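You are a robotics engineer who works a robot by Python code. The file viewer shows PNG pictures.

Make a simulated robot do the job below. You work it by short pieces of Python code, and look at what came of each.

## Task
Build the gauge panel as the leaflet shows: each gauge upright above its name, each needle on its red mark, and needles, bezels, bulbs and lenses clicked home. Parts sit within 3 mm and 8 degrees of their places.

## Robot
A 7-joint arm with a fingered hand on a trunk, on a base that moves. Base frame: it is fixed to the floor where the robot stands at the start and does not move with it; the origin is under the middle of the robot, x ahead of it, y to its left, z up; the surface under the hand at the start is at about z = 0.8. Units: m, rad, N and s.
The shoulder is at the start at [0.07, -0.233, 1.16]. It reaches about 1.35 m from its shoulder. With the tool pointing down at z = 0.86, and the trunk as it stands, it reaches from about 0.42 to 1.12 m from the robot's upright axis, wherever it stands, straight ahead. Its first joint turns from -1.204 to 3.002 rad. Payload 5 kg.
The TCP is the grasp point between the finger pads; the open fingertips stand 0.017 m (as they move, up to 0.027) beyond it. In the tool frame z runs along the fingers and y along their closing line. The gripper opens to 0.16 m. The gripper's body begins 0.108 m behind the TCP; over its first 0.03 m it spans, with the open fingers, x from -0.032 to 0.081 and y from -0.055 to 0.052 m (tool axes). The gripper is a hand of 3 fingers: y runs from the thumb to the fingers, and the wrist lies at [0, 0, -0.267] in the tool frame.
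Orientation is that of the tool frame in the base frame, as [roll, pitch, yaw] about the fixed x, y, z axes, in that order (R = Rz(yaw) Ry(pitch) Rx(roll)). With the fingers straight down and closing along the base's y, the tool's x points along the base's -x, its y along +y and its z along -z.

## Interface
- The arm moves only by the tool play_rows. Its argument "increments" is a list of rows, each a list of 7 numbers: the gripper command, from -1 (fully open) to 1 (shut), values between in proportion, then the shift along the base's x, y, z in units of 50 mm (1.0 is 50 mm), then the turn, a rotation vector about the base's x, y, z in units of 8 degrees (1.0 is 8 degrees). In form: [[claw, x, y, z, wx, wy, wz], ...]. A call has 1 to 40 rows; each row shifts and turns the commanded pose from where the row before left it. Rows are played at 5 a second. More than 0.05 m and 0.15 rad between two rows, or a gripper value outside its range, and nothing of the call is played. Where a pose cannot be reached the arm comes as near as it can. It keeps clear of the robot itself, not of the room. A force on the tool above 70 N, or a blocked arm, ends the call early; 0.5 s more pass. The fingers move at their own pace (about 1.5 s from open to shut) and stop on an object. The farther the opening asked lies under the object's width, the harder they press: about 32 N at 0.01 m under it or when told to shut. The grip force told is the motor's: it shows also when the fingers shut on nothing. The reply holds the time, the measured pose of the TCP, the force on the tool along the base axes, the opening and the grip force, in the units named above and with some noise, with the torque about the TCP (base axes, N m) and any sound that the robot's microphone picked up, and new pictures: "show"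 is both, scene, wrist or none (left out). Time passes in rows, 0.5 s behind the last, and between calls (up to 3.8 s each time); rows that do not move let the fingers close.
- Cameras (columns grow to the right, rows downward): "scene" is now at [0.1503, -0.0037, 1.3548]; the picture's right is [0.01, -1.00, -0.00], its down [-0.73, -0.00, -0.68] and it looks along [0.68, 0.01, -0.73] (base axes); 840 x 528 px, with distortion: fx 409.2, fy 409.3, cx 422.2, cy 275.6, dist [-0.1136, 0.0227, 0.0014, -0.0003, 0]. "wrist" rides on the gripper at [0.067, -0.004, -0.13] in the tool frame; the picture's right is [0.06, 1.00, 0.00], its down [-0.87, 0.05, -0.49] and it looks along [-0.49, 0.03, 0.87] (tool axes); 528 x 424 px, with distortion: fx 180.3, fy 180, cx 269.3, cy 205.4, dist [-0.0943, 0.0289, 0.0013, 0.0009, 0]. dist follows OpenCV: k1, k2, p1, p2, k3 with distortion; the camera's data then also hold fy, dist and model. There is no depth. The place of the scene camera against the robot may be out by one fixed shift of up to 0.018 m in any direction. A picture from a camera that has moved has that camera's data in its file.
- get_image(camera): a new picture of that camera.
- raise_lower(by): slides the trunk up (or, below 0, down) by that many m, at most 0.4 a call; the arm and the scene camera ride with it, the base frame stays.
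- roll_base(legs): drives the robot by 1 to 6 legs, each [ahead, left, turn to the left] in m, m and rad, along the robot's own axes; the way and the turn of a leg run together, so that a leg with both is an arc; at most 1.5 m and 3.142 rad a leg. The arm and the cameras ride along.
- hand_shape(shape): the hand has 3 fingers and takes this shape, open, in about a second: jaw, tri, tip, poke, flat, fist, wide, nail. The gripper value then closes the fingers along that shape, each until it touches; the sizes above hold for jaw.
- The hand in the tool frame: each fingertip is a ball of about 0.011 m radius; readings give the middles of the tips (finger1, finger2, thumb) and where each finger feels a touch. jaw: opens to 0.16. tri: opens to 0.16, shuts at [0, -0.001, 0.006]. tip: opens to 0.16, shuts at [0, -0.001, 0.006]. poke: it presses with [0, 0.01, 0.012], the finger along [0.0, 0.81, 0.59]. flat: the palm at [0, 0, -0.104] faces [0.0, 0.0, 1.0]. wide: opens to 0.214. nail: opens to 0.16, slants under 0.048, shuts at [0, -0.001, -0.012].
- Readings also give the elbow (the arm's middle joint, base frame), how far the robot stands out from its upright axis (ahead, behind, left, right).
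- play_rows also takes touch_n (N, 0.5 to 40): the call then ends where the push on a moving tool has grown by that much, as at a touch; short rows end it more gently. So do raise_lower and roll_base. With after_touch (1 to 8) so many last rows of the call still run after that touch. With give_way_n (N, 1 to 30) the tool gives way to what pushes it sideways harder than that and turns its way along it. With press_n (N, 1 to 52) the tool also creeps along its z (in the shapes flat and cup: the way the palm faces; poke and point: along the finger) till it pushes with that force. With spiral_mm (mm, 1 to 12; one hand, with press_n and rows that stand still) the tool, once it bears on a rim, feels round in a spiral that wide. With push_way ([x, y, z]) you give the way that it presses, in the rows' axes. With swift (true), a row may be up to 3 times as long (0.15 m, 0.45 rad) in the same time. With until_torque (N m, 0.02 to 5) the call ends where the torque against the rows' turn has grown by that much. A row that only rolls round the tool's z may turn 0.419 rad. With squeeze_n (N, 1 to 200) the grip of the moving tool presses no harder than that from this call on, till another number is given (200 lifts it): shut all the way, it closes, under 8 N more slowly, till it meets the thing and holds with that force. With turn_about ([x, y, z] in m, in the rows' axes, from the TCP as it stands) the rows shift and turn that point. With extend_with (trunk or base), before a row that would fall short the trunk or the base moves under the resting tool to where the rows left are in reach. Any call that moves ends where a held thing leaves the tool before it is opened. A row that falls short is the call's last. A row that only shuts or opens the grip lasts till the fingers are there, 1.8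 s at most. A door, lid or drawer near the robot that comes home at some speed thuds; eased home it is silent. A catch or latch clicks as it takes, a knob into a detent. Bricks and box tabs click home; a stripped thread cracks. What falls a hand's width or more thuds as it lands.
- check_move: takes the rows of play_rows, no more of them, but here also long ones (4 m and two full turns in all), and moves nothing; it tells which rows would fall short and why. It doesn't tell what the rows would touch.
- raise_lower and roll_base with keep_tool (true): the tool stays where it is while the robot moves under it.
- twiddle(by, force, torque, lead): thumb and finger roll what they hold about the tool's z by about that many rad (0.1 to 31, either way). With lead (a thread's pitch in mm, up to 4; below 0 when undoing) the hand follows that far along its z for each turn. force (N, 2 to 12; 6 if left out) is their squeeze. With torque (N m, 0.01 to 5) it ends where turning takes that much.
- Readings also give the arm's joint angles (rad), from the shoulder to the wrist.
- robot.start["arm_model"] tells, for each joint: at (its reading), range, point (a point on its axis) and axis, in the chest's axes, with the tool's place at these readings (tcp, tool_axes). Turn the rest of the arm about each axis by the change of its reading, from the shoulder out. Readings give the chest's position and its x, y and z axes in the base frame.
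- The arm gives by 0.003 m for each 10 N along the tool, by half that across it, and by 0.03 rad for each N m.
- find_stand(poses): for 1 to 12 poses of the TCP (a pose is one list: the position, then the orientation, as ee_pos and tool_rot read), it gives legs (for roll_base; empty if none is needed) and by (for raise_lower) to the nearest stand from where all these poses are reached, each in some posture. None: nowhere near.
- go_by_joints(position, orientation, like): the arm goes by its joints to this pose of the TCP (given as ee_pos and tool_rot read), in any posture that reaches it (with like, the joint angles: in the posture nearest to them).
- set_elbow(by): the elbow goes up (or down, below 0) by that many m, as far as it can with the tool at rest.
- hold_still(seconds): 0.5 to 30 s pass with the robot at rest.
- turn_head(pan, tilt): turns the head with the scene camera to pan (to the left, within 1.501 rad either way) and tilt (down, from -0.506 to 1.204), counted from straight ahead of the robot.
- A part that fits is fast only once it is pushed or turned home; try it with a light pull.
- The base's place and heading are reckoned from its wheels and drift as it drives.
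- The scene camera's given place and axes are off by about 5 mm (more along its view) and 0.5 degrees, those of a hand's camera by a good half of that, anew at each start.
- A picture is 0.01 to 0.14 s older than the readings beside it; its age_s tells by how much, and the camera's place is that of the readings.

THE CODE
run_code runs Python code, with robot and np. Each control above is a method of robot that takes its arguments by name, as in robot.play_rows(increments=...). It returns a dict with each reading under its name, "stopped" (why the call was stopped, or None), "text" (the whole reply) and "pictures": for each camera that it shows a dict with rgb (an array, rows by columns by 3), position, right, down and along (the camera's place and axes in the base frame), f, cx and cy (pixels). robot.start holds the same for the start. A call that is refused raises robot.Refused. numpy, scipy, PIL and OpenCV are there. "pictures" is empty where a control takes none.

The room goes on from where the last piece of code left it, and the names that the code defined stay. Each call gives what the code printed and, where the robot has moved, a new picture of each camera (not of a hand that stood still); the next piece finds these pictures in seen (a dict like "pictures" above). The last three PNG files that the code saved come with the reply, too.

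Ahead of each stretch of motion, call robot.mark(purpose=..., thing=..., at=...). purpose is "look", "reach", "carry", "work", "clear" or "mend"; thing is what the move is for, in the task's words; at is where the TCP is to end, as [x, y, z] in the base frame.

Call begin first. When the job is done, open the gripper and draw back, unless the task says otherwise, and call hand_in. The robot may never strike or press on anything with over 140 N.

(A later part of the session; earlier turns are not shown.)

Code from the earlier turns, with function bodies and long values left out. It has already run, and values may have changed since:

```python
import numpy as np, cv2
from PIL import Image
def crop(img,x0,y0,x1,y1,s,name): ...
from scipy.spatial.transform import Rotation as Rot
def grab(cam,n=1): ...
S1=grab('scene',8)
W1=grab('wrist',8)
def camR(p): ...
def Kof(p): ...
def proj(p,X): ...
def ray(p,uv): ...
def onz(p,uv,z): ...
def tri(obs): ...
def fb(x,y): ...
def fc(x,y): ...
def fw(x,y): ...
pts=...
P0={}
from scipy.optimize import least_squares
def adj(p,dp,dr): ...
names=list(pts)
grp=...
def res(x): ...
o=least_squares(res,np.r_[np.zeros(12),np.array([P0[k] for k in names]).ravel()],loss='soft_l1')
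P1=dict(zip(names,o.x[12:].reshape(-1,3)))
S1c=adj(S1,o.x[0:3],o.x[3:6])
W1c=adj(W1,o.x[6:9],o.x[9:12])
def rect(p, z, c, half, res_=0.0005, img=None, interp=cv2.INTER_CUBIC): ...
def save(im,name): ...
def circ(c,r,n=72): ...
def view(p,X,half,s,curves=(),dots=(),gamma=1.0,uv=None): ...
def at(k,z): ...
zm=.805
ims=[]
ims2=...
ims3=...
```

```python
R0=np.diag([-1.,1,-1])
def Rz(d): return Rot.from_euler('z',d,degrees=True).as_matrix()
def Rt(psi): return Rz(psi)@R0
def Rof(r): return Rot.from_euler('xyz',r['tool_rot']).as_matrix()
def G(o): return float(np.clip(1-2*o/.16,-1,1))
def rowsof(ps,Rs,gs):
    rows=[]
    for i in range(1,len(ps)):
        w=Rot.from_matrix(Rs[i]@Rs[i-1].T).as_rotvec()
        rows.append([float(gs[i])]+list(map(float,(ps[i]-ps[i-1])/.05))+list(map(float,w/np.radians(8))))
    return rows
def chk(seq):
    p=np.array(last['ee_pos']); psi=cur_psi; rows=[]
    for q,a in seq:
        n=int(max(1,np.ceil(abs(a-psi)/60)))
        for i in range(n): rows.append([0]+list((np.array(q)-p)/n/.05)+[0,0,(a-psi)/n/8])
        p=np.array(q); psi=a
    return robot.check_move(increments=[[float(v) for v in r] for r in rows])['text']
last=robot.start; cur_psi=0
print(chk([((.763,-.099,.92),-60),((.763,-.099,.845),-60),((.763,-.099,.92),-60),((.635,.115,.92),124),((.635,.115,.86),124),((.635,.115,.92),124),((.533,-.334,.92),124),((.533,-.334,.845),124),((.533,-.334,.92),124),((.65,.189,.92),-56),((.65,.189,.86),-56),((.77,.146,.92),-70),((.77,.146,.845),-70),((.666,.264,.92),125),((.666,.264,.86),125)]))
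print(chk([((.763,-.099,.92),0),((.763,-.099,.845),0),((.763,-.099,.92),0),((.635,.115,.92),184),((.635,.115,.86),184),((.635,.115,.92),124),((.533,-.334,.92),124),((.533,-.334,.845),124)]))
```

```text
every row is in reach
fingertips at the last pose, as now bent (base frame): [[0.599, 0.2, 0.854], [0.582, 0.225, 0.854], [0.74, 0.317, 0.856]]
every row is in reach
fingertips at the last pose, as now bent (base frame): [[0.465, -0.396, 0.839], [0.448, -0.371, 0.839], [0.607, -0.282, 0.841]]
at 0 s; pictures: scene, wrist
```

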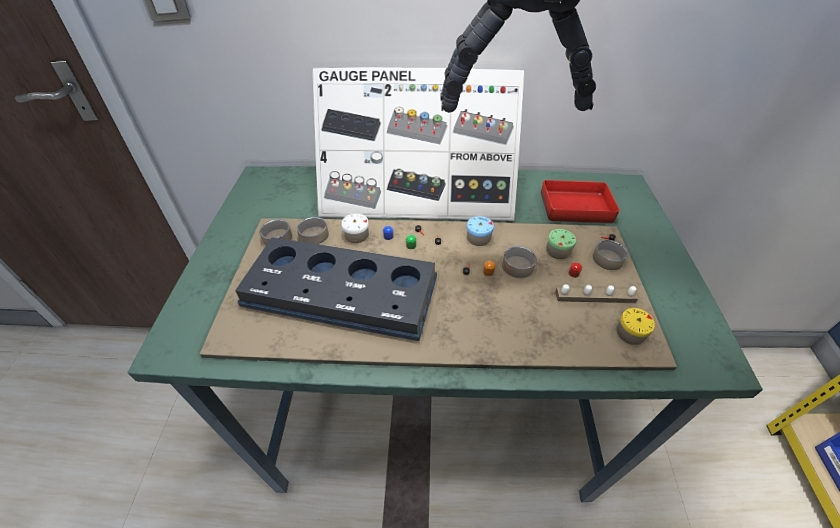

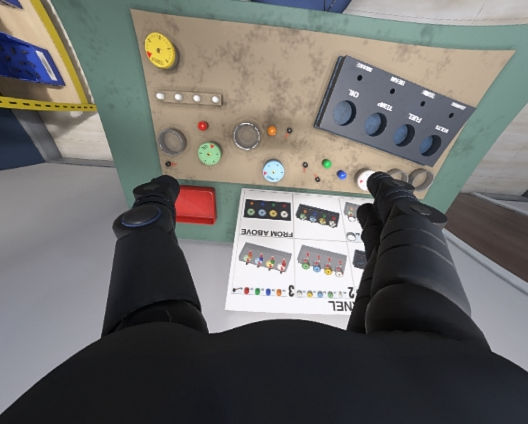

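```python
cmd_p=np.array(robot.start['ee_pos'],float); cmd_R=Rof(robot.start); cur_psi=0.; cur_g=-1.
LOG=[]; VIEWS=[]
def psi_of(R,near):
    M=R@R0.T; a=np.degrees(np.arctan2(M[1,0]-M[0,1],M[0,0]+M[1,1])); return a+360*round((near-a)/360)
def path(wps,rc=.025,v=.042,w=8.0,minrows=2,ease=2.0):
    P=[np.r_[cmd_p,cur_psi]]+[np.r_[np.array(q,float),a] for q,a in wps]
    D=[P[0]]
    for i in range(1,len(P)):
        if i<len(P)-1:
            la=np.linalg.norm((P[i]-P[i-1])[:3]); lb=np.linalg.norm((P[i+1]-P[i])[:3])
            r=rc[i-1] if hasattr(rc,'__len__') else rc
            a=P[i]+(P[i-1]-P[i])*min(.5,r/max(la,1e-9)); b=P[i]+(P[i+1]-P[i])*min(.5,r/max(lb,1e-9))
            s=D[-1].copy(); D+=[s+(a-s)*t for t in np.linspace(0,1,40)[1:]]
            D+=[(1-t)**2*a+2*t*(1-t)*P[i]+t*t*b for t in np.linspace(0,1,20)[1:]]
        else:
            s=D[-1].copy(); D+=[s+(P[i]-s)*t for t in np.linspace(0,1,40)[1:]]
    D=np.array(D); d=np.diff(D,axis=0)
    c=np.r_[0,np.cumsum(np.maximum(np.linalg.norm(d[:,:3],axis=1)/v,np.abs(d[:,3])/w)+1e-9)]
    N=max(minrows,int(np.ceil(c[-1]+ease)))
    t=(np.arange(N)+.5); sp=np.minimum(1,np.minimum(t,N-t)/max(ease,1e-6))
    while c[-1]/sp.sum()>1.0001:
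        N+=1; t=(np.arange(N)+.5); sp=np.minimum(1,np.minimum(t,N-t)/max(ease,1e-6))
    s=np.r_[0,np.cumsum(sp)]/sp.sum()*c[-1]
    return np.stack([np.interp(s,c,D[:,j]) for j in range(4)],1)
def brief(r):
    e=np.array(r['ee_pos']); R=Rof(r); ps=psi_of(R,cur_psi)
    print('t %.1f pos'%r['time'],e,'err mm',((e-cmd_p)*1e3).round(1),'psi %.2f'%ps,'tilt',np.degrees(Rot.from_matrix(R@Rt(ps).T).as_rotvec()[:2]).round(2),'F',r['wrist_force'],'M',r['moment'],'gap',r['finger_gap'],'ff',r['finger_force'],'stop',r['stopped'])
    std=('time','ee_pos','tool_rot','wrist_force','moment','finger_gap','finger_force','shape','elbow','trunk','robot x','stands','chest','head pan')
    print('   ',' | '.join(l for l in r['text'].split('\n') if not l.startswith(std)))
def play(rows,quiet=False,**kw):
    global last,cmd_p,cmd_R,cur_psi,cur_g
    r=robot.play_rows(increments=rows,**kw); last=r; LOG.append((rows,kw,r))
    A=np.array(rows); cmd_p=cmd_p+A[:,1:4].sum(0)*.05
    for a in A: cmd_R=Rot.from_rotvec(a[4:]*np.radians(8)).as_matrix()@cmd_R
    cur_psi=psi_of(cmd_R,cur_psi+A[:,6].sum()*8); cur_g=rows[-1][0]
    if not quiet: brief(r)
    return r
def sync():
    global cmd_p,cmd_R,cur_psi
    cmd_p=np.array(last['ee_pos'],float); cmd_R=Rof(last); cur_psi=psi_of(cmd_R,cur_psi)
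def mkrows(wps,op=None,gwin=(0,.7),tilt=(0,0),**k):
    Q=path(wps,**k); N=len(Q)-1
    e0=Rot.from_matrix(cmd_R@Rt(cur_psi).T).as_rotvec(); e1=np.radians(np.r_[tilt,0])
    Rs=[Rot.from_rotvec(e0*(1-i/N)+e1*i/N).as_matrix()@Rt(Q[i,3]) for i in range(N+1)]
    g1=cur_g if op is None else G(op)
    gs=[cur_g+(g1-cur_g)*float(np.clip((i/N-gwin[0])/(gwin[1]-gwin[0]),0,1)) for i in range(N+1)]
    return rowsof(Q[:,:3],Rs,gs)
def go(wps,op=None,gwin=(0,.7),tail=(),kw={},**k):
    rows=mkrows(wps,op,gwin,**k)+[list(t) for t in tail]
    for i in range(0,len(rows),40): 
        r=play(rows[i:i+40],**kw)
        if r['stopped']: break
    return r
def snap(tag,n=6,ns=2):
    w=grab('wrist',n); w.pop('all'); s=grab('scene',ns); s.pop('all')
    for p in (w,s): p['tag']=tag; p['r']={k:v for k,v in last.items() if k!='pictures'}
    VIEWS.append((w,s)); return w,s
for p in (W1,S1): p['tag']='start'; p['r']={k:v for k,v in robot.start.items() if k!='pictures'}
VIEWS.append((W1,S1))
robot.mark(purpose='reach',thing='TEMP gauge',at=[.762,-.099,.842])
r=go([((.760,-.099,.99),-50),((.762,-.099,.905),-60)],op=.076,rc=.06)
print(r['text'])
w,s=snap('blu_hover')
crop(w['rgb'],0,0,528,424,2.5,'a.png')
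```

```text
t 3.2 pos [ 0.7609 -0.0975  0.9058] err mm [-1.1  1.5  0.8] psi -59.97 tilt [-0.23 -0.17] F [-0.7, 0.3, 0.7] M [0.0, 0.01, -0.01] gap 0.0748 ff 0.1 stop None
    fingertips: [[0.0149, 0.0472, 0.0058], [-0.0156, 0.0479, 0.0059], [-0.0008, -0.0498, 0.0052]] | joint angles: [2.079, 0.443, -2.086, 1.819, -1.19, 0.367, 2.374] | joints allow a turn about the tool's z of: [0.698, -5.411]
time: 3.2
ee_pos: [0.7609, -0.0975, 0.9058]
tool_rot: [3.141, 0.005, 2.095]
wrist_force: [-0.7, 0.3, 0.7]
moment: [0.0, 0.01, -0.01]
finger_gap: 0.0748
finger_force: 0.1
shape: jaw
fingertips: [[0.0149, 0.0472, 0.0058], [-0.0156, 0.0479, 0.0059], [-0.0008, -0.0498, 0.0052]]
joint angles: [2.079, 0.443, -2.086, 1.819, -1.19, 0.367, 2.374]
elbow: [0.5346, -0.4435, 1.3997]
joints allow a turn about the tool's z of: [0.698, -5.411]
trunk travel left (down, up): [-0.55, 0.39]
robot x, y, heading: [0.0019, -0.0008, -0.002]
stands out: [0.847, 0.28, 0.28, 0.54]
chest position: [0.0048, -0.0041, 1.1613]
chest axes: [[1.0, 0.0, -0.0048], [0.0, 1.0, 0.003], [0.0048, -0.003, 1.0]]
head pan, tilt: [0.007, 0.815]
at 3 s; pictures: scene, wrist, a.png
```

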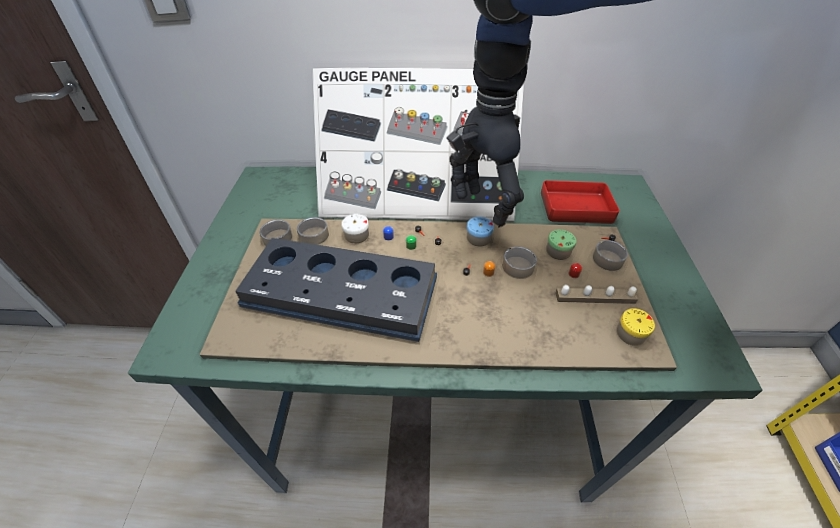

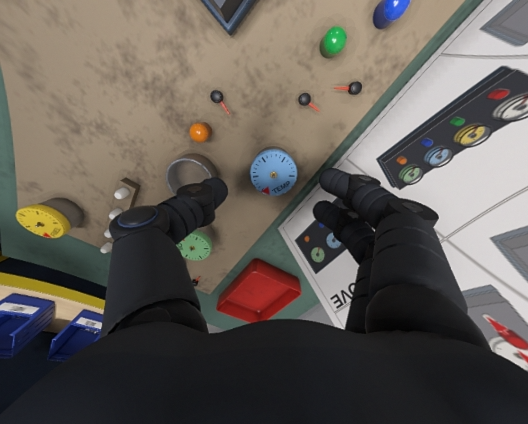

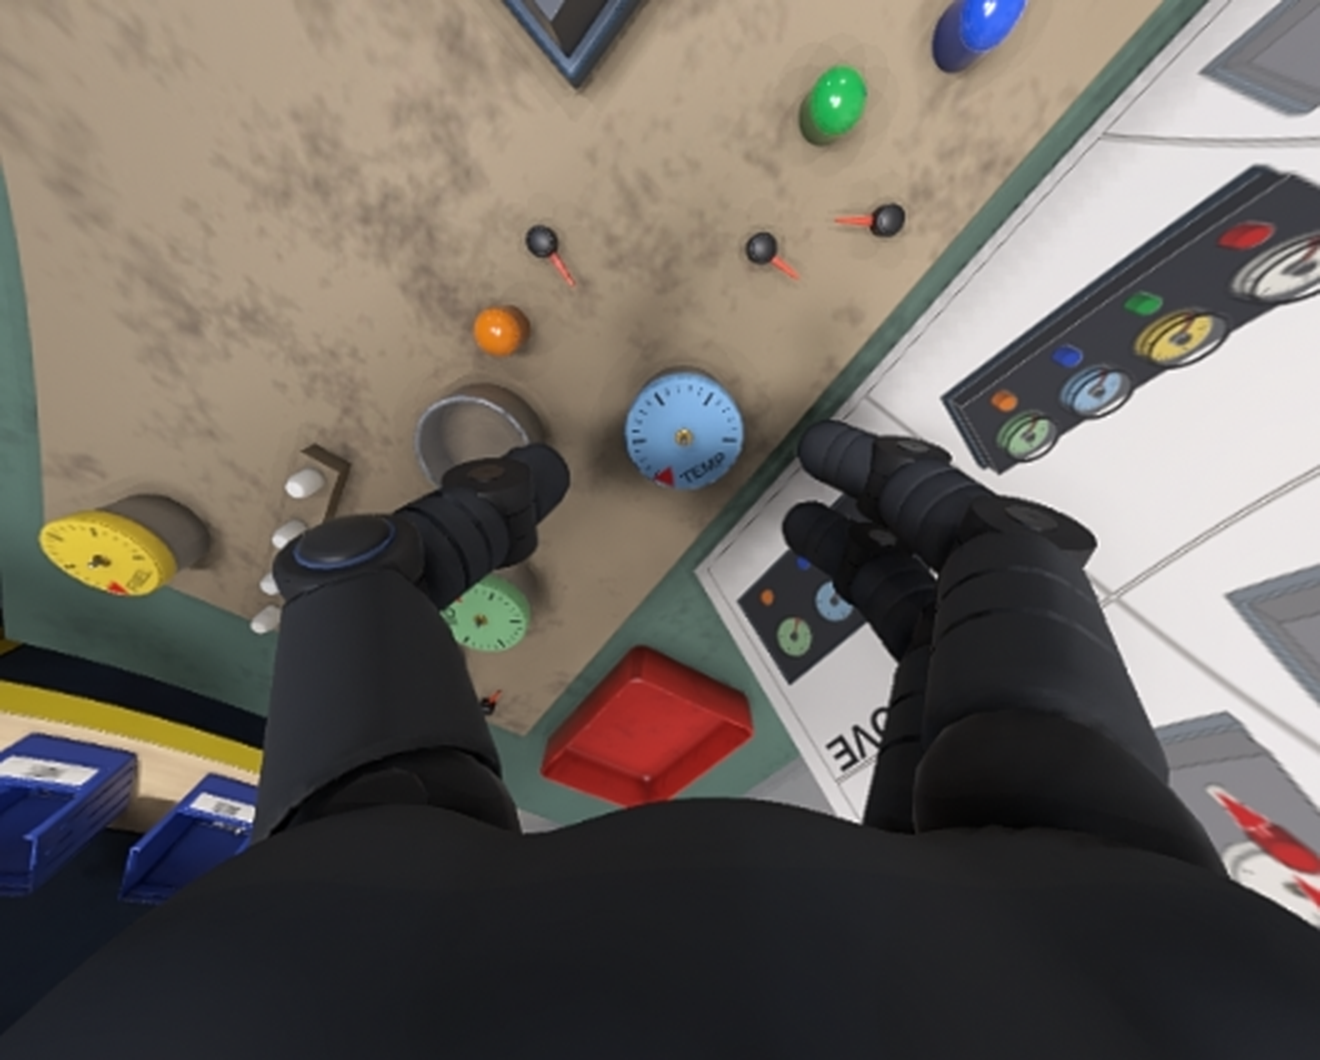

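```python
for w,s in VIEWS:
    r=w['r']; R=Rof(r); print(R.T@(w['position']-r['ee_pos']), Rot.from_matrix(R.T@camR(w)).as_rotvec(degrees=True), s['position'], Rot.from_matrix(camR(s)).as_rotvec(degrees=True))
print([LOG[-1][2]['pictures'].keys()], seen['wrist']['position'],VIEWS[-1][0]['poss'])
w,s=VIEWS[1]
wc=adj(w,[0,0,0],[0,0,0])
save(np.vstack([rect(W1,.807,(.68,-.1),(.16,.3),.0005),rect(w,.807,(.68,-.1),(.16,.3),.0005)]),'a.png')
```

```text
[ 0.0674 -0.0058 -0.1281] [-23.6463 -22.2446  84.2728] [ 0.1503 -0.0037  1.3548] [-102.3154  101.7421  -39.9135]
[ 0.0671 -0.0068 -0.1294] [-23.4576 -22.1634  84.4408] [ 0.1511 -0.0034  1.3559] [-102.3458  101.7622  -39.9023]
[dict_keys([])] [ 0.7211 -0.0423  1.0349] [[ 0.7211 -0.0423  1.0349]
 [ 0.7211 -0.0423  1.0349]
 [ 0.7211 -0.0423  1.0349]
 [ 0.7211 -0.0423  1.0349]
 [ 0.7211 -0.0423  1.0349]
 [ 0.7211 -0.0423  1.0349]]
at 3 s; pictures: a.png
```

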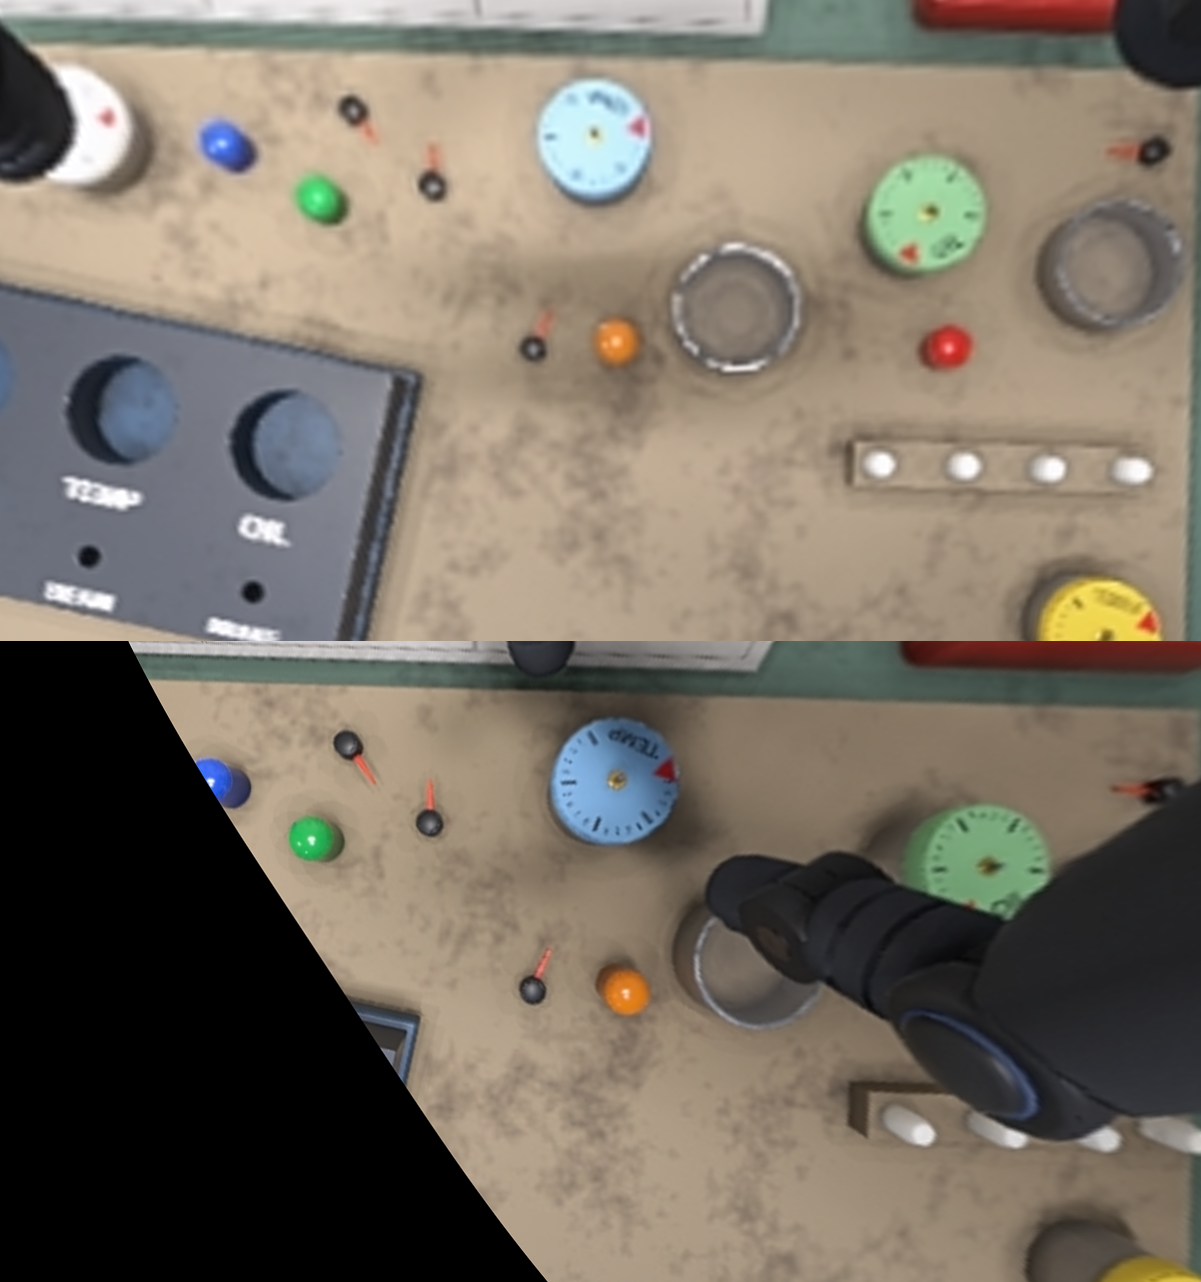

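```python
import scipy.sparse as sp, scipy.sparse.linalg as spl
from scipy import ndimage as ndi
ZM=.807
# things on the mat: name -> (x,y,radius,top height over the mat)
OBJ={k:(P1[k][0],P1[k][1],r,h) for k,r,h in [('yel',.027,.04),('grn',.027,.04),('blu',.027,.04),('z1',.03,.027),('z3',.03,.027),('z4',.03,.027),('Lr',.011,.028),('Lo',.011,.028),('Lg',.011,.028),('Lb',.011,.028),('n1',.022,.008),('n2',.022,.008),('n3',.022,.008),('n4',.022,.008)]}
OBJ['wht']=(.768,.146,.027,.04); OBJ['z2']=(.762,.230,.03,.027)
def hullmask(p,X,m):
    c=(X-p['position'])@camR(p); ok=(c[:,2]>.01)&(np.hypot(c[:,0],c[:,1])<2.6*c[:,2])
    if ok.sum()<3: return
    q=proj(p,X[ok]); cv2.fillConvexPoly(m,cv2.convexHull(np.round(q).astype(np.int32)),0)
def boxpts(cs,z0,z1,n=12):
    cs=np.array(cs); e=np.vstack([np.linspace(cs[i],cs[(i+1)%4],n) for i in range(4)])
    return np.vstack([np.c_[e,np.full(len(e),z)] for z in (z0,z1)])
PANEL=[(.509,.014),(.578,.333),(.725,.302),(.657,-.018)]; RACK=[(.594,-.37),(.598,-.219),(.626,-.219),(.622,-.37)]
def matmask(p):
    a=cv2.GaussianBlur(p['avg'],(0,0),.8); R,Gc,B=a[...,0],a[...,1],a[...,2]
    m=((R>Gc*1.02)&(R<Gc*1.33)&(R>B*1.10)&(R<B*1.75)&(R>55)).astype(np.uint8)
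    for x,y,r,h in OBJ.values(): hullmask(p,np.vstack([circ((x,y,ZM),r+.004,16),circ((x,y,ZM+h),r+.003,16)]),m)
    for i in range(6):
        a0,a1=i/6,(i+1)/6; Q=np.array(PANEL)
        hullmask(p,boxpts([Q[0]+(Q[1]-Q[0])*a0,Q[0]+(Q[1]-Q[0])*a1,Q[3]+(Q[2]-Q[3])*a1,Q[3]+(Q[2]-Q[3])*a0],ZM,ZM+.046),m)
    hullmask(p,boxpts(RACK,ZM,ZM+.03),m)
    m[:3]=0;m[-3:]=0;m[:,:3]=0;m[:,-3:]=0
    return cv2.erode(m,np.ones((5,5),np.uint8))
MC=(.645,-.017); MH=(.18,.385); MR=.00075
def isw(p): return p['f']<300
CAL={'w':np.zeros(6),'s':np.r_[camR(S1).T@o.x[0:3],camR(S1).T@o.x[3:6]],'kw':np.zeros(5),'ks':np.zeros(5)}
def cor(p,d=None,cal=None):
    cal=cal or CAL; k='w' if isw(p) else 's'; h=cal[k]; d=p.get('d',np.zeros(6)) if d is None else d
    R=camR(p); q=adj(p,R@h[:3]+d[:3],R@h[3:]+d[3:]); kk=cal['k'+k]
    q['f']=p['f']+kk[0]; q['fy']=p['fy']+kk[0]+kk[4]; q['cx']=p['cx']+kk[1]; q['cy']=p['cy']+kk[2]; q['dist']=p['dist']+np.array([kk[3],0,0,0,0]); return q
def matview(p):
    q=cor(p)
    if 'mask' not in p: p['mask']=matmask(q)
    g=np.log(p['avg'].mean(2)+5).astype(np.float32)
    im=rect(q,ZM,MC,MH,MR,img=g); m=rect(q,ZM,MC,MH,MR,img=p['mask'],interp=cv2.INTER_NEAREST).astype(np.float32)
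    hp=lambda s:cv2.GaussianBlur(im*m,(0,0),s)/(cv2.GaussianBlur(m,(0,0),s)+1e-4)
    return ((hp(1.2)-hp(6))*m).astype(np.float32),m
def foot(q,X):
    u=proj(q,[X,X+[.001,0,0],X+[0,.001,0]]); return 1/np.linalg.svd(u[1:]-u[0])[1][1]   # mm per px, worst way
def subpix(c):
    _,mx,_,(j,i)=cv2.minMaxLoc(c)
    if not(0<i<c.shape[0]-1 and 0<j<c.shape[1]-1): return None
    g=np.array([c[i+1,j]-c[i-1,j],c[i,j+1]-c[i,j-1]])/2
    hxy=(c[i+1,j+1]+c[i-1,j-1]-c[i+1,j-1]-c[i-1,j+1])/4
    H=np.array([[c[i+1,j]+c[i-1,j]-2*mx,hxy],[hxy,c[i,j+1]+c[i,j-1]-2*mx]])
    if np.linalg.eigvalsh(H)[1]>-.008: return None
    d=-np.linalg.solve(H,g)
    return (np.array([i,j])+d,mx) if np.abs(d).max()<1.2 else None
def tracks(ps,sr=8,h=14,step=16,thr=.75):
    V=[matview(p) for p in ps]; Q=[cor(p) for p in ps]; T=[]
    nx,ny=V[0][0].shape; ok=[cv2.blur(m,(2*h+1,2*h+1))>.93 for _,m in V]
    for i in range(h+sr,nx-h-sr,step):
        for j in range(h+sr,ny-h-sr,step):
            X=np.array([MC[0]+MH[0]-i*MR,MC[1]+MH[1]-j*MR,ZM])
            vs=[v for v in range(len(ps)) if ok[v][i,j]]
            if len(vs)<2: continue
            fp={v:foot(Q[v],X) for v in vs}; vs=sorted([v for v in vs if fp[v]<3.2],key=fp.get)
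            if len(vs)<2: continue
            t=V[vs[0]][0][i-h:i+h+1,j-h:j+h+1]
            if t.std()<.012: continue
            ob=[(vs[0],proj(Q[vs[0]],X)[0])]
            for v in vs[1:]:
                s_=subpix(cv2.matchTemplate(V[v][0][i-h-sr:i+h+sr+1,j-h-sr:j+h+sr+1],t,cv2.TM_CCOEFF_NORMED))
                if s_ and s_[1]>thr: ob.append((v,proj(Q[v],X-np.r_[(s_[0]-sr)*MR,0])[0]))
            if len(ob)>1: T.append((X[:2],ob))
    return T
def BA(ps,T,extra=None,sv=(.0005,.0015),it=6,sig=.25,verbose=True):
    # unknowns: CAL(22), ZM, extra params, per view 6, per track 2
    global ZM
    ne=0 if extra is None else len(extra['x']); ng=23+ne; nv=len(ps); nt=len(T)
    g=np.r_[CAL['w'],CAL['s'],CAL['kw'],CAL['ks'],ZM,[] if extra is None else extra['x']]
    gs=np.r_[[.003]*3,[.005]*3,[.012]*3,[.009]*3,[.4,.5,.5,.002,.15],[.8,.8,.8,.002,.3]]
    D=np.array([p.get('d',np.zeros(6)) for p in ps]); X=np.array([t[0] for t in T]).reshape(-1,2)
    ids=[[] for _ in ps]; uvs=[[] for _ in ps]
    for k,(x,ob) in enumerate(T):
        for v,uv in ob: ids[v].append(k); uvs[v].append(uv)
    def f(v,g,d,Xv):
        q=cor(ps[v],d,{'w':g[:6],'s':g[6:12],'kw':g[12:17],'ks':g[17:22]})
        a=((proj(q,np.c_[Xv,np.full(len(Xv),g[22])])-np.array(uvs[v]))/sig).ravel() if len(Xv) else np.zeros(0)
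        return a if extra is None else np.r_[a,extra['f'](ps[v],q,g[23:],g[22])]
    for _ in range(it):
        N=ng+6*nv+2*nt; Js=[]; rs=[]; st=[]
        for v in range(nv):
            Xv=X[ids[v]]; r0=f(v,g,D[v],Xv); n=len(r0); m=len(Xv); wt=1/np.sqrt(1+(r0/2)**2)
            rr=[];cc=[];vv=[]
            for k in (list(range(6))+list(range(12,17)) if isw(ps[v]) else list(range(6,12))+list(range(17,22)))+list(range(22,ng)):
                g2=g.copy(); g2[k]+=1e-6; rr.append(np.arange(n)); cc.append(np.full(n,k)); vv.append((f(v,g2,D[v],Xv)-r0)/1e-6*wt)
            for k in range(6):
                d2=D[v].copy(); d2[k]+=1e-6; rr.append(np.arange(n)); cc.append(np.full(n,ng+6*v+k)); vv.append((f(v,g,d2,Xv)-r0)/1e-6*wt)
            for k in range(2):
                if m:
                    X2=Xv.copy(); X2[:,k]+=1e-6; rr.append(np.arange(2*m)); cc.append(np.repeat(ng+6*nv+2*np.array(ids[v])+k,2)); vv.append(((f(v,g,D[v],X2)-r0)/1e-6*wt)[:2*m])
            Js.append(sp.csr_matrix((np.concatenate(vv),(np.concatenate(rr),np.concatenate(cc))),shape=(n,N))); rs.append(r0*wt); st.append((m,np.median(np.abs(r0[:2*m]))*sig if m else 0,np.median(np.abs(r0[2*m:])) if n>2*m else 0))
        pw=np.r_[1/gs,np.full(1+ne,10.),np.tile(np.repeat(1/np.array(sv),3),nv),np.full(2*nt,1.)]
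        pr=np.r_[g[:22],np.zeros(1+ne),D.ravel(),np.zeros(2*nt)]
        J=sp.vstack(Js+[sp.diags(pw)]).tocsc(); r=np.r_[np.concatenate(rs),pr*pw]
        H=(J.T@J).tocsc(); lu=spl.splu(H); dx=-lu.solve(J.T@r)
        g=g+dx[:ng]; D=D+dx[ng:ng+6*nv].reshape(-1,6); X=X+dx[ng+6*nv:].reshape(-1,2)
    CAL.update(w=g[:6],s=g[6:12],kw=g[12:17],ks=g[17:22]); ZM=g[22]
    if extra is not None: extra['x']=g[23:]
    for p,d in zip(ps,D): p['d']=d
    if verbose:
        sd=np.sqrt(np.diag(lu.solve(np.eye(N)[:,:ng])[:ng]))
        print('CAL',CAL,'ZM',ZM,'sd w',sd[:6],'sd ZM',sd[22]); 
        if ne: print('extra',g[23:],sd[23:])
        for p,d,s_ in zip(ps,D,st): print(p['tag'],isw(p),(d*1e3).round(2),s_[0],'%.3f %.2f'%s_[1:])
    return X
ps=[VIEWS[0][0],VIEWS[1][0],VIEWS[0][1],VIEWS[1][1]]
for sr in (10,4):
    T=tracks(ps,sr=sr); print(len(T)); BA(ps,T)
save(np.vstack([128+matview(p)[0]*900 for p in ps[:3]]),'a.png')
```

```text
code4:27: RuntimeWarning: overflow encountered in cast
  uv=proj(p,X).reshape(nx,ny,2).astype(np.float32)
265
CAL {'w': array([-0.0023,  0.0012,  0.0006, -0.0014,  0.0029,  0.0002]), 's': array([-0.0139, -0.0024,  0.0038, -0.0019,  0.0044, -0.0029]), 'kw': array([ 0.0238, -0.3161, -0.402 , -0.0006, -0.0641]), 'ks': array([ 0.0219, -0.2001,  0.0502, -0.    ,  0.0098])} ZM 0.8113483131557147 sd w [0.0012 0.0018 0.0026 0.0022 0.0024 0.0038] sd ZM 0.0031720601499902685
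start True [ 0.05 -0.    0.04 -0.39 -0.36 -0.86] 237 0.022 0.00
blu_hover True [-0.06 -0.02 -0.03  0.52 -0.42  0.98] 168 0.019 0.00
start False [-0.05  0.04 -0.01 -0.11  0.   -0.03] 251 0.017 0.00
blu_hover False [ 0.06 -0.02  0.01 -0.03  0.05  0.01] 252 0.017 0.00
257
CAL {'w': array([-0.0023,  0.0013,  0.0007, -0.0011,  0.0026,  0.    ]), 's': array([-0.0134, -0.0028,  0.0042, -0.002 ,  0.0042, -0.0027]), 'kw': array([ 0.0382, -0.2478, -0.4084, -0.0003, -0.0567]), 'ks': array([-0.0228, -0.182 , -0.0655, -0.0001,  0.0168])} ZM 0.8115818703769927 sd w [0.0012 0.0017 0.0026 0.0022 0.0024 0.0038] sd ZM 0.0031667023915597486
start True [ 0.05  0.    0.04 -0.22 -0.19 -0.88] 227 0.017 0.00
blu_hover True [-0.06 -0.03 -0.04  0.31 -0.32  1.  ] 162 0.013 0.00
start False [-0.03  0.01 -0.   -0.07  0.03 -0.01] 243 0.015 0.00
blu_hover False [ 0.04  0.01 -0.   -0.07  0.02 -0.01] 244 0.016 0.00
at 3 s; pictures: a.png
```

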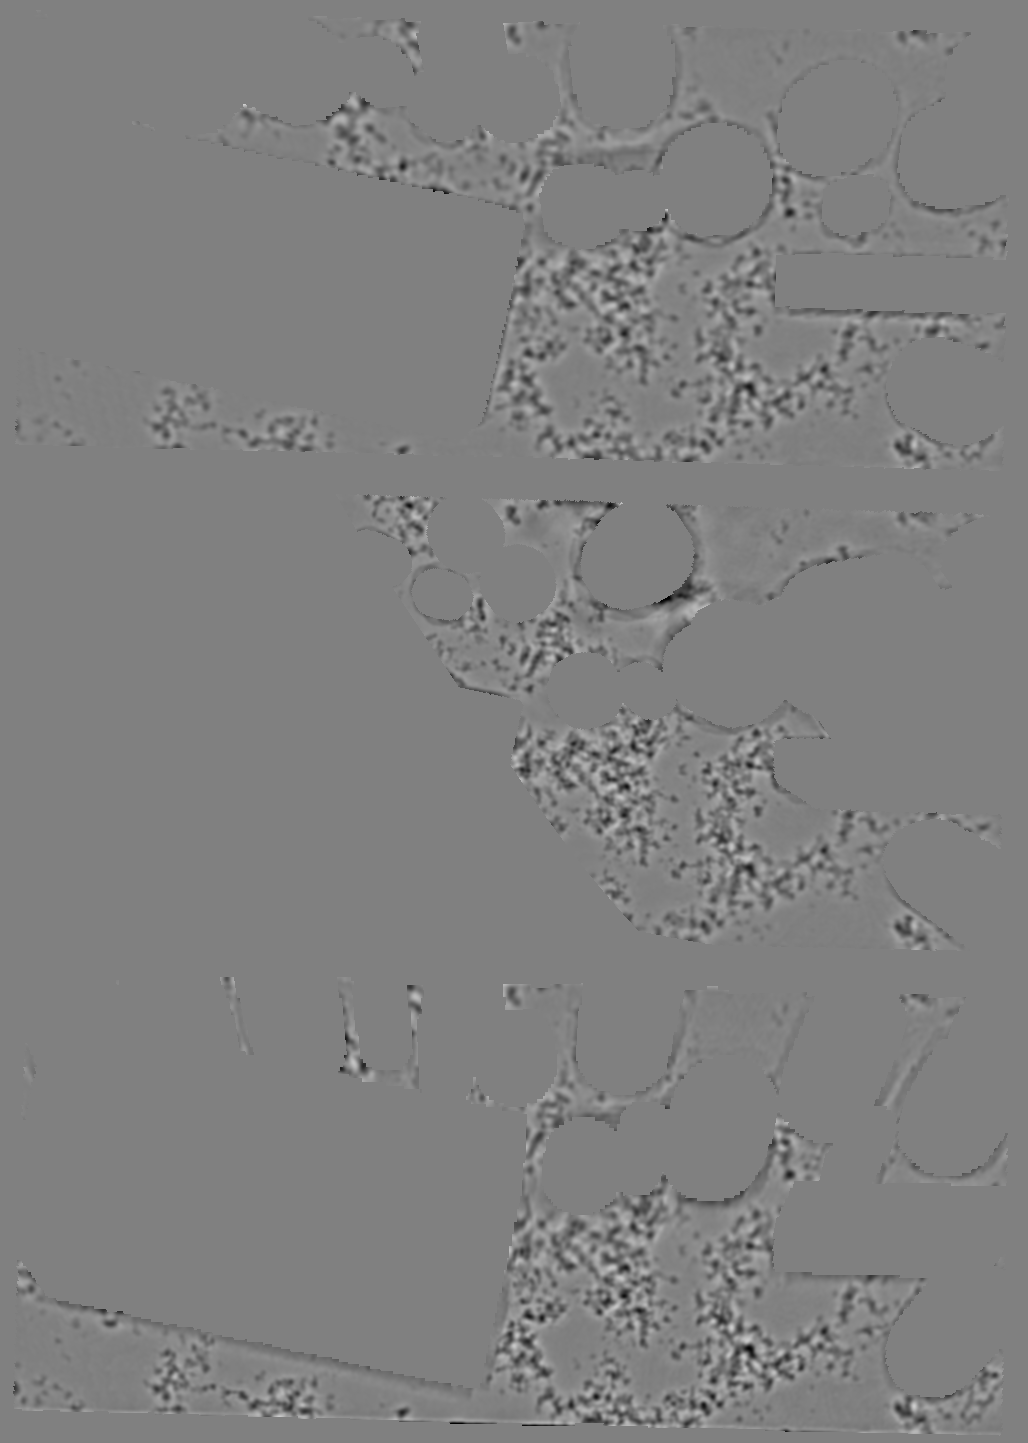

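```python
def sph(p,c,r,n=48):
    v=np.array(c)-p['position']; d=np.linalg.norm(v); v/=d
    a=np.cross(v,p['down']); a/=np.linalg.norm(a); b=np.cross(v,a); t=np.linspace(0,2*np.pi,n,endpoint=False)
    return c-v*r*r/d+r*np.sqrt(1-r*r/d/d)*(np.outer(np.cos(t),a)+np.outer(np.sin(t),b))
def tipsw(r): return np.array(r['ee_pos'])+np.array(r['fingertips'])@Rof(r).T
ims=[]
for w,s in VIEWS[:2]:
    q=cor(w); tp=tipsw(w['r'])
    ims.append(np.hstack([view(q,t,24,9,[sph(q,t,.011)],gamma=.5) for t in tp]))
q=cor(VIEWS[0][1]); tp=tipsw(q['r']); ims.append(np.hstack([view(q,t,24,9,[sph(q,t,.011)],gamma=.5) for t in tp]))
save(np.vstack(ims),'a.png')
for k in ['h1','h2','h3','h4','G1','G2','G3','G4','bluM','yelM','grnM','blu']:
    print(k,tri([(cor(S1),pts[k][0]),(cor(W1),pts[k][1])]))
```

```text
h1 (array([0.6015, 0.2747, 0.8537]), [array([0.2 , 0.18]), array([0.22, 0.09])])
h2 (array([0.5854, 0.2013, 0.8538]), [array([0.16, 0.13]), array([0.16, 0.07])])
h3 (array([0.5699, 0.1281, 0.8532]), [array([0.08, 0.05]), array([0.07, 0.03])])
h4 (array([0.554 , 0.054 , 0.8536]), [array([0.15, 0.07]), array([0.12, 0.05])])
G1 (array([0.6666, 0.261 , 0.8527]), [array([-0.08, -0.07]), array([-0.08, -0.04])])
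G2 (array([0.6507, 0.1866, 0.8532]), [array([0.06, 0.05]), array([0.05, 0.03])])
G3 (array([0.6351, 0.1132, 0.8526]), [array([0.18, 0.12]), array([0.16, 0.08])])
G4 (array([0.6193, 0.0395, 0.8524]), [array([0.16, 0.08]), array([0.13, 0.06])])
bluM (array([ 0.765 , -0.1189,  0.8486]), [array([-0.18, -0.05]), array([-0.14, -0.05])])
yelM (array([ 0.5392, -0.3517,  0.8477]), [array([ 0.05, -0.01]), array([0.05, 0.01])])
grnM (array([ 0.7087, -0.2431,  0.8471]), [array([-0.18,  0.  ]), array([-0.14, -0.03])])
blu (array([ 0.7621, -0.0991,  0.848 ]), [array([0.2 , 0.06]), array([0.16, 0.06])])
at 3 s; pictures: a.png
```

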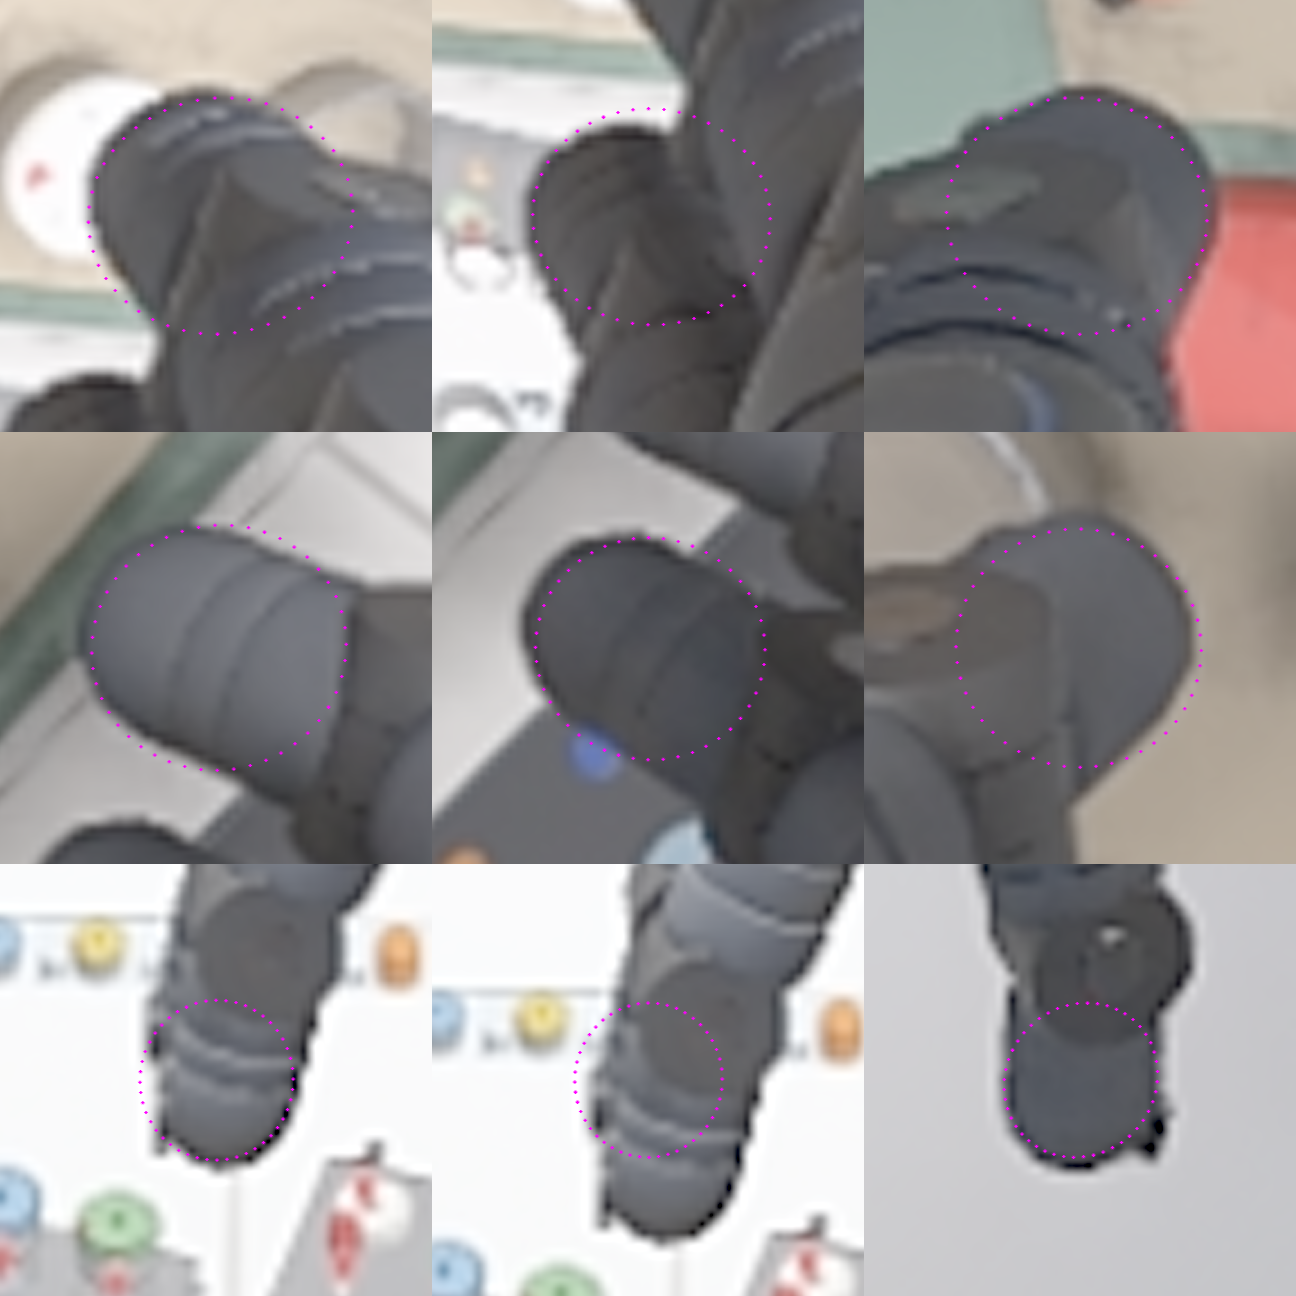

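```python
w=VIEWS[1][0]; q=cor(w)
X,e=tri([(q,np.array([684/2.5-.5,436/2.5-.5])),(cor(S1),pts['blu'][0]),(cor(W1),pts['blu'][1])]); print(X,e)
im=rect(q,.847,X,.032,.0001,img=w['avg'])
im2=rect(cor(W1),.847,(.533,-.331),.032,.0001,img=W1['avg'])
save(np.hstack([im,im2]),'a.png')
crop(w['rgb'],285,205,355,280,14,'b.png')
```

```text
[ 0.7617 -0.0988  0.8482] [array([0.07, 0.57]), array([0.11, 0.13]), array([ 0.28, -0.07])]
at 3 s; pictures: a.png, b.png
```

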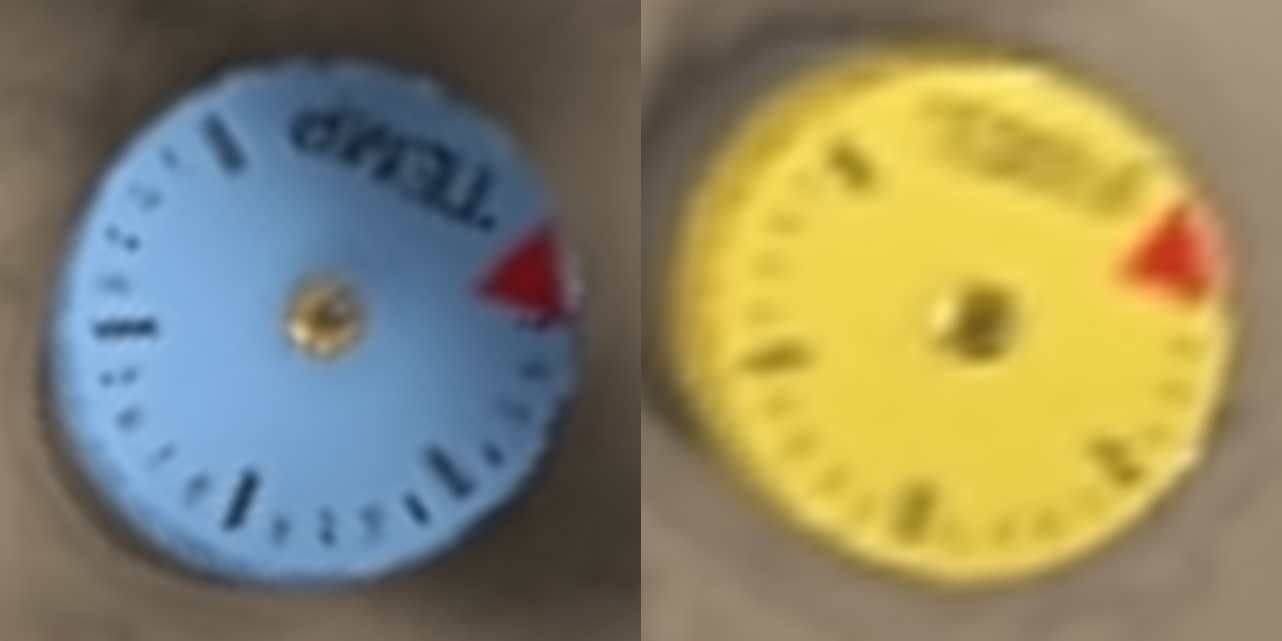

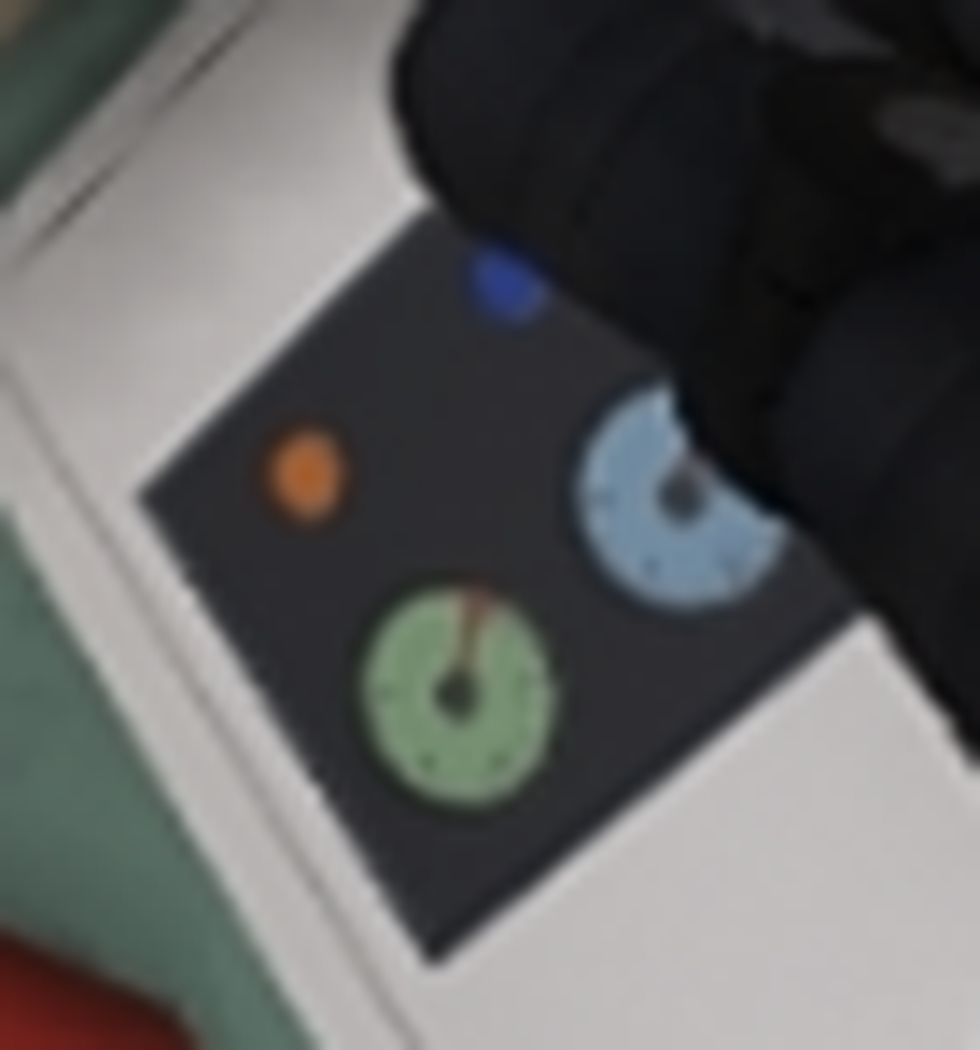

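```python
def dirv(a): a=np.radians(a); return np.array([np.cos(a),np.sin(a),0.])
def ticks(p,c,up,z,rt=.0196,win=.0028):
    q=cor(p); out={}
    for k,a in enumerate([-126,-63,0,63,126]):
        x=np.r_[c[:2],z]+dirv(up+a)*(rt if k<4 else .0208); good=True
        for it in range(4):
            im=rect(q,z,x,.006,.0002,img=p['avg']); n=im.shape[0]; g=(np.arange(n)-(n-1)/2)*.0002
            dx,dy=np.meshgrid(-g,-g,indexing='ij'); u=dirv(up+a); ra=dx*u[0]+dy*u[1]; ta=-dx*u[1]+dy*u[0]
            if k<4:
                L=np.log(im.mean(2).clip(1)); m=(np.abs(ra)<.0042)&(np.abs(ta)<.0022); v=np.percentile(L[m],80)-L
            else:
                L=np.log((im[...,0].clip(1))/(im[...,1].clip(1))); m=(np.abs(ra)<.0058)&(np.abs(ta)<.0055); v=L-np.percentile(L[m],25)
            mx=v[m].max(); wt=np.clip(v-.35*mx,0,.4*mx)*m
            x=x+np.array([(wt*dx).sum(),(wt*dy).sum(),0])/wt.sum()
        out[k]=(x,proj(q,x)[0],mx)
    return out
def dial(p,c,up,z,use=(0,1,2,3),rt=None,verbose=True):
    for it in range(2):
        t=ticks(p,c,up,z); A=[];b=[]
        for k in use:
            u=dirv(-126+63*k); A+=[[1,0,u[0],-u[1]],[0,1,u[1],u[0]]]; b+=list(t[k][0][:2])
        s_,rs,_,_=np.linalg.lstsq(np.array(A),np.array(b),rcond=None); c=np.r_[s_[:2],z]; up=up+((np.degrees(np.arctan2(s_[3],s_[2]))-up+180)%360-180); r=np.hypot(*s_[2:])
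    m=t[4][0]-c; mk=np.degrees(np.arctan2(m[1],m[0]))
    if verbose: print('dial',c,'up %.1f r %.5f'%(up,r),'res mm',(np.abs(np.array(A)@s_-b).max()*1e3).round(2),'mark %.1f (rel %.1f) r %.4f'%(mk,(mk-up)%360,np.hypot(*m[:2])))
    return c,up,r,t
tt=[]
for p in (VIEWS[1][0],W1,S1):
    c,up,r_,t=dial(p,np.array([.7617,-.0988]),155,.847); tt.append((cor(p),t))
for k in range(5): print(tri([(q,t[k][1]) for q,t in tt]))
for p in (W1,S1):
    dial(p,np.array([.533,-.3320]),163,.847); dial(p,np.array([.7262,-.2515]),29,.847)
```

```text
dial [ 0.7619 -0.0993  0.847 ] up 155.8 r 0.01994 res mm 0.19 mark -78.9 (rel 125.3) r 0.0208
dial [ 0.7623 -0.0988  0.847 ] up 156.5 r 0.01967 res mm 0.43 mark -79.9 (rel 123.6) r 0.0212
dial [ 0.7629 -0.099   0.847 ] up 156.1 r 0.01967 res mm 0.18 mark -79.4 (rel 124.5) r 0.0212
(array([ 0.7787, -0.0889,  0.8481]), [array([-0.07, -0.16]), array([-0.01,  0.07]), array([ 0.04, -0.  ])])
(array([ 0.7609, -0.0793,  0.8478]), [array([0.23, 0.02]), array([-0.08, -0.14]), array([-0.05, -0.07])])
(array([ 0.7437, -0.0909,  0.8481]), [array([0.04, 0.25]), array([ 0.1 , -0.05]), array([0.02, 0.03])])
(array([ 0.7465, -0.1114,  0.8479]), [array([0.3 , 0.08]), array([ 0.05, -0.17]), array([ 0.11, -0.06])])
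(array([ 0.7658, -0.1197,  0.8477]), [array([-0.03,  0.15]), array([ 0.03, -0.01]), array([-0.04,  0.04])])
dial [ 0.5326 -0.3321  0.847 ] up 163.3 r 0.01991 res mm 0.21 mark -71.7 (rel 125.1) r 0.0209
dial [ 0.7273 -0.2516  0.847 ] up 29.8 r 0.01914 res mm 0.5 mark 156.5 (rel 126.6) r 0.0210
dial [ 0.5334 -0.3321  0.847 ] up 163.8 r 0.01995 res mm 0.41 mark -72.2 (rel 124.0) r 0.0208
dial [ 0.7269 -0.2522  0.847 ] up 31.7 r 0.01994 res mm 0.34 mark 155.1 (rel 123.4) r 0.0200
at 3 s; pictures: none, as the robot has not moved
```

```python
def camtool():
    ts=[];Rs=[]
    for w,s in VIEWS:
        r=w['r']; R=Rof(r); ts.append(R.T@(w['position']-r['ee_pos'])); Rs.append(R.T@camR(w))
    return np.mean(ts,0),Rot.from_matrix(np.array(Rs)).mean().as_matrix(),np.std(ts,0)
def est(w):
    # TCP pose that belongs to a wrist view (from the camera's pose, less noisy than one reading)
    t,Rc,_=camtool(); d=w.get('d',np.zeros(6))
    R=Rot.from_rotvec(d[3:]).as_matrix()@camR(w)@Rc.T
    return w['position']+d[:3]-R@t,R
def offs(w):
    p,R=est(w); return cmd_p-p, cur_psi-psi_of(R,cur_psi), np.degrees(Rot.from_matrix(R@Rt(psi_of(R,cur_psi)).T).as_rotvec()[:2])
off,dpsi,tl=offs(VIEWS[-1][0]); print(off,dpsi,tl)
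tgt=np.array([.7617,-.0993,.8503])
robot.mark(purpose='reach',thing='TEMP gauge',at=list(tgt))
r=go([(tgt+off,-60)],op=.064,v=.02,gwin=(0,.6))
r=play([[1,0,0,0,0,0,0]],squeeze_n=14)
w,s=snap('blu_grip'); crop(w['rgb'],132,100,396,312,5,'a.png')
print(offs(w),camtool())
```

```text
[ 0.0016 -0.0013 -0.0013] -0.015533266357749653 [-0.1429 -0.1293]
t 4.7 pos [ 0.7605 -0.0986  0.8503] err mm [-2.8  2.   1.3] psi -59.97 tilt [-0.13 -0.12] F [0.8, -0.6, 1.0] M [-0.01, 0.0, -0.03] gap 0.0643 ff 0.0 stop None
    fingertips: [[0.0149, 0.0436, 0.0056], [-0.0148, 0.0427, 0.0057], [-0.0003, -0.0432, 0.0055]] | joint angles: [2.016, 0.44, -2.112, 1.815, -1.15, 0.302, 2.379] | joints allow a turn about the tool's z of: [0.698, -5.411]
t 6.3 pos [ 0.7605 -0.0982  0.85  ] err mm [-2.8  2.4  1. ] psi -59.97 tilt [-0.13 -0.12] F [-0.3, 1.0, -0.1] M [-0.04, -0.02, 0.04] gap 0.0444 ff 13.9 stop None
    mean force: [-0.13, 0.06, 0.1] | fingertips: [[0.0144, 0.033, 0.0064], [-0.0153, 0.0332, 0.006], [0.0, -0.033, 0.0039]] | touch: [[0.0113, 0.0245, 0.0068], [-0.0112, 0.025, 0.0059], [0.0005, -0.0243, 0.0057]] | joint angles: [2.016, 0.44, -2.112, 1.817, -1.15, 0.302, 2.379] | joints allow a turn about the tool's z of: [0.698, -5.411]
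(array([ 0.0014, -0.0008, -0.0011]), np.float64(-0.012882692574542887), array([-0.128 , -0.0792])) (array([ 0.0662, -0.006 , -0.1288]), array([[ 0.062 , -0.8693, -0.4904],
       [ 0.9981,  0.0546,  0.0295],
       [ 0.0011, -0.4913,  0.871 ]]), array([0.0015, 0.0005, 0.0005]))
at 6 s; pictures: scene, wrist, a.png
```

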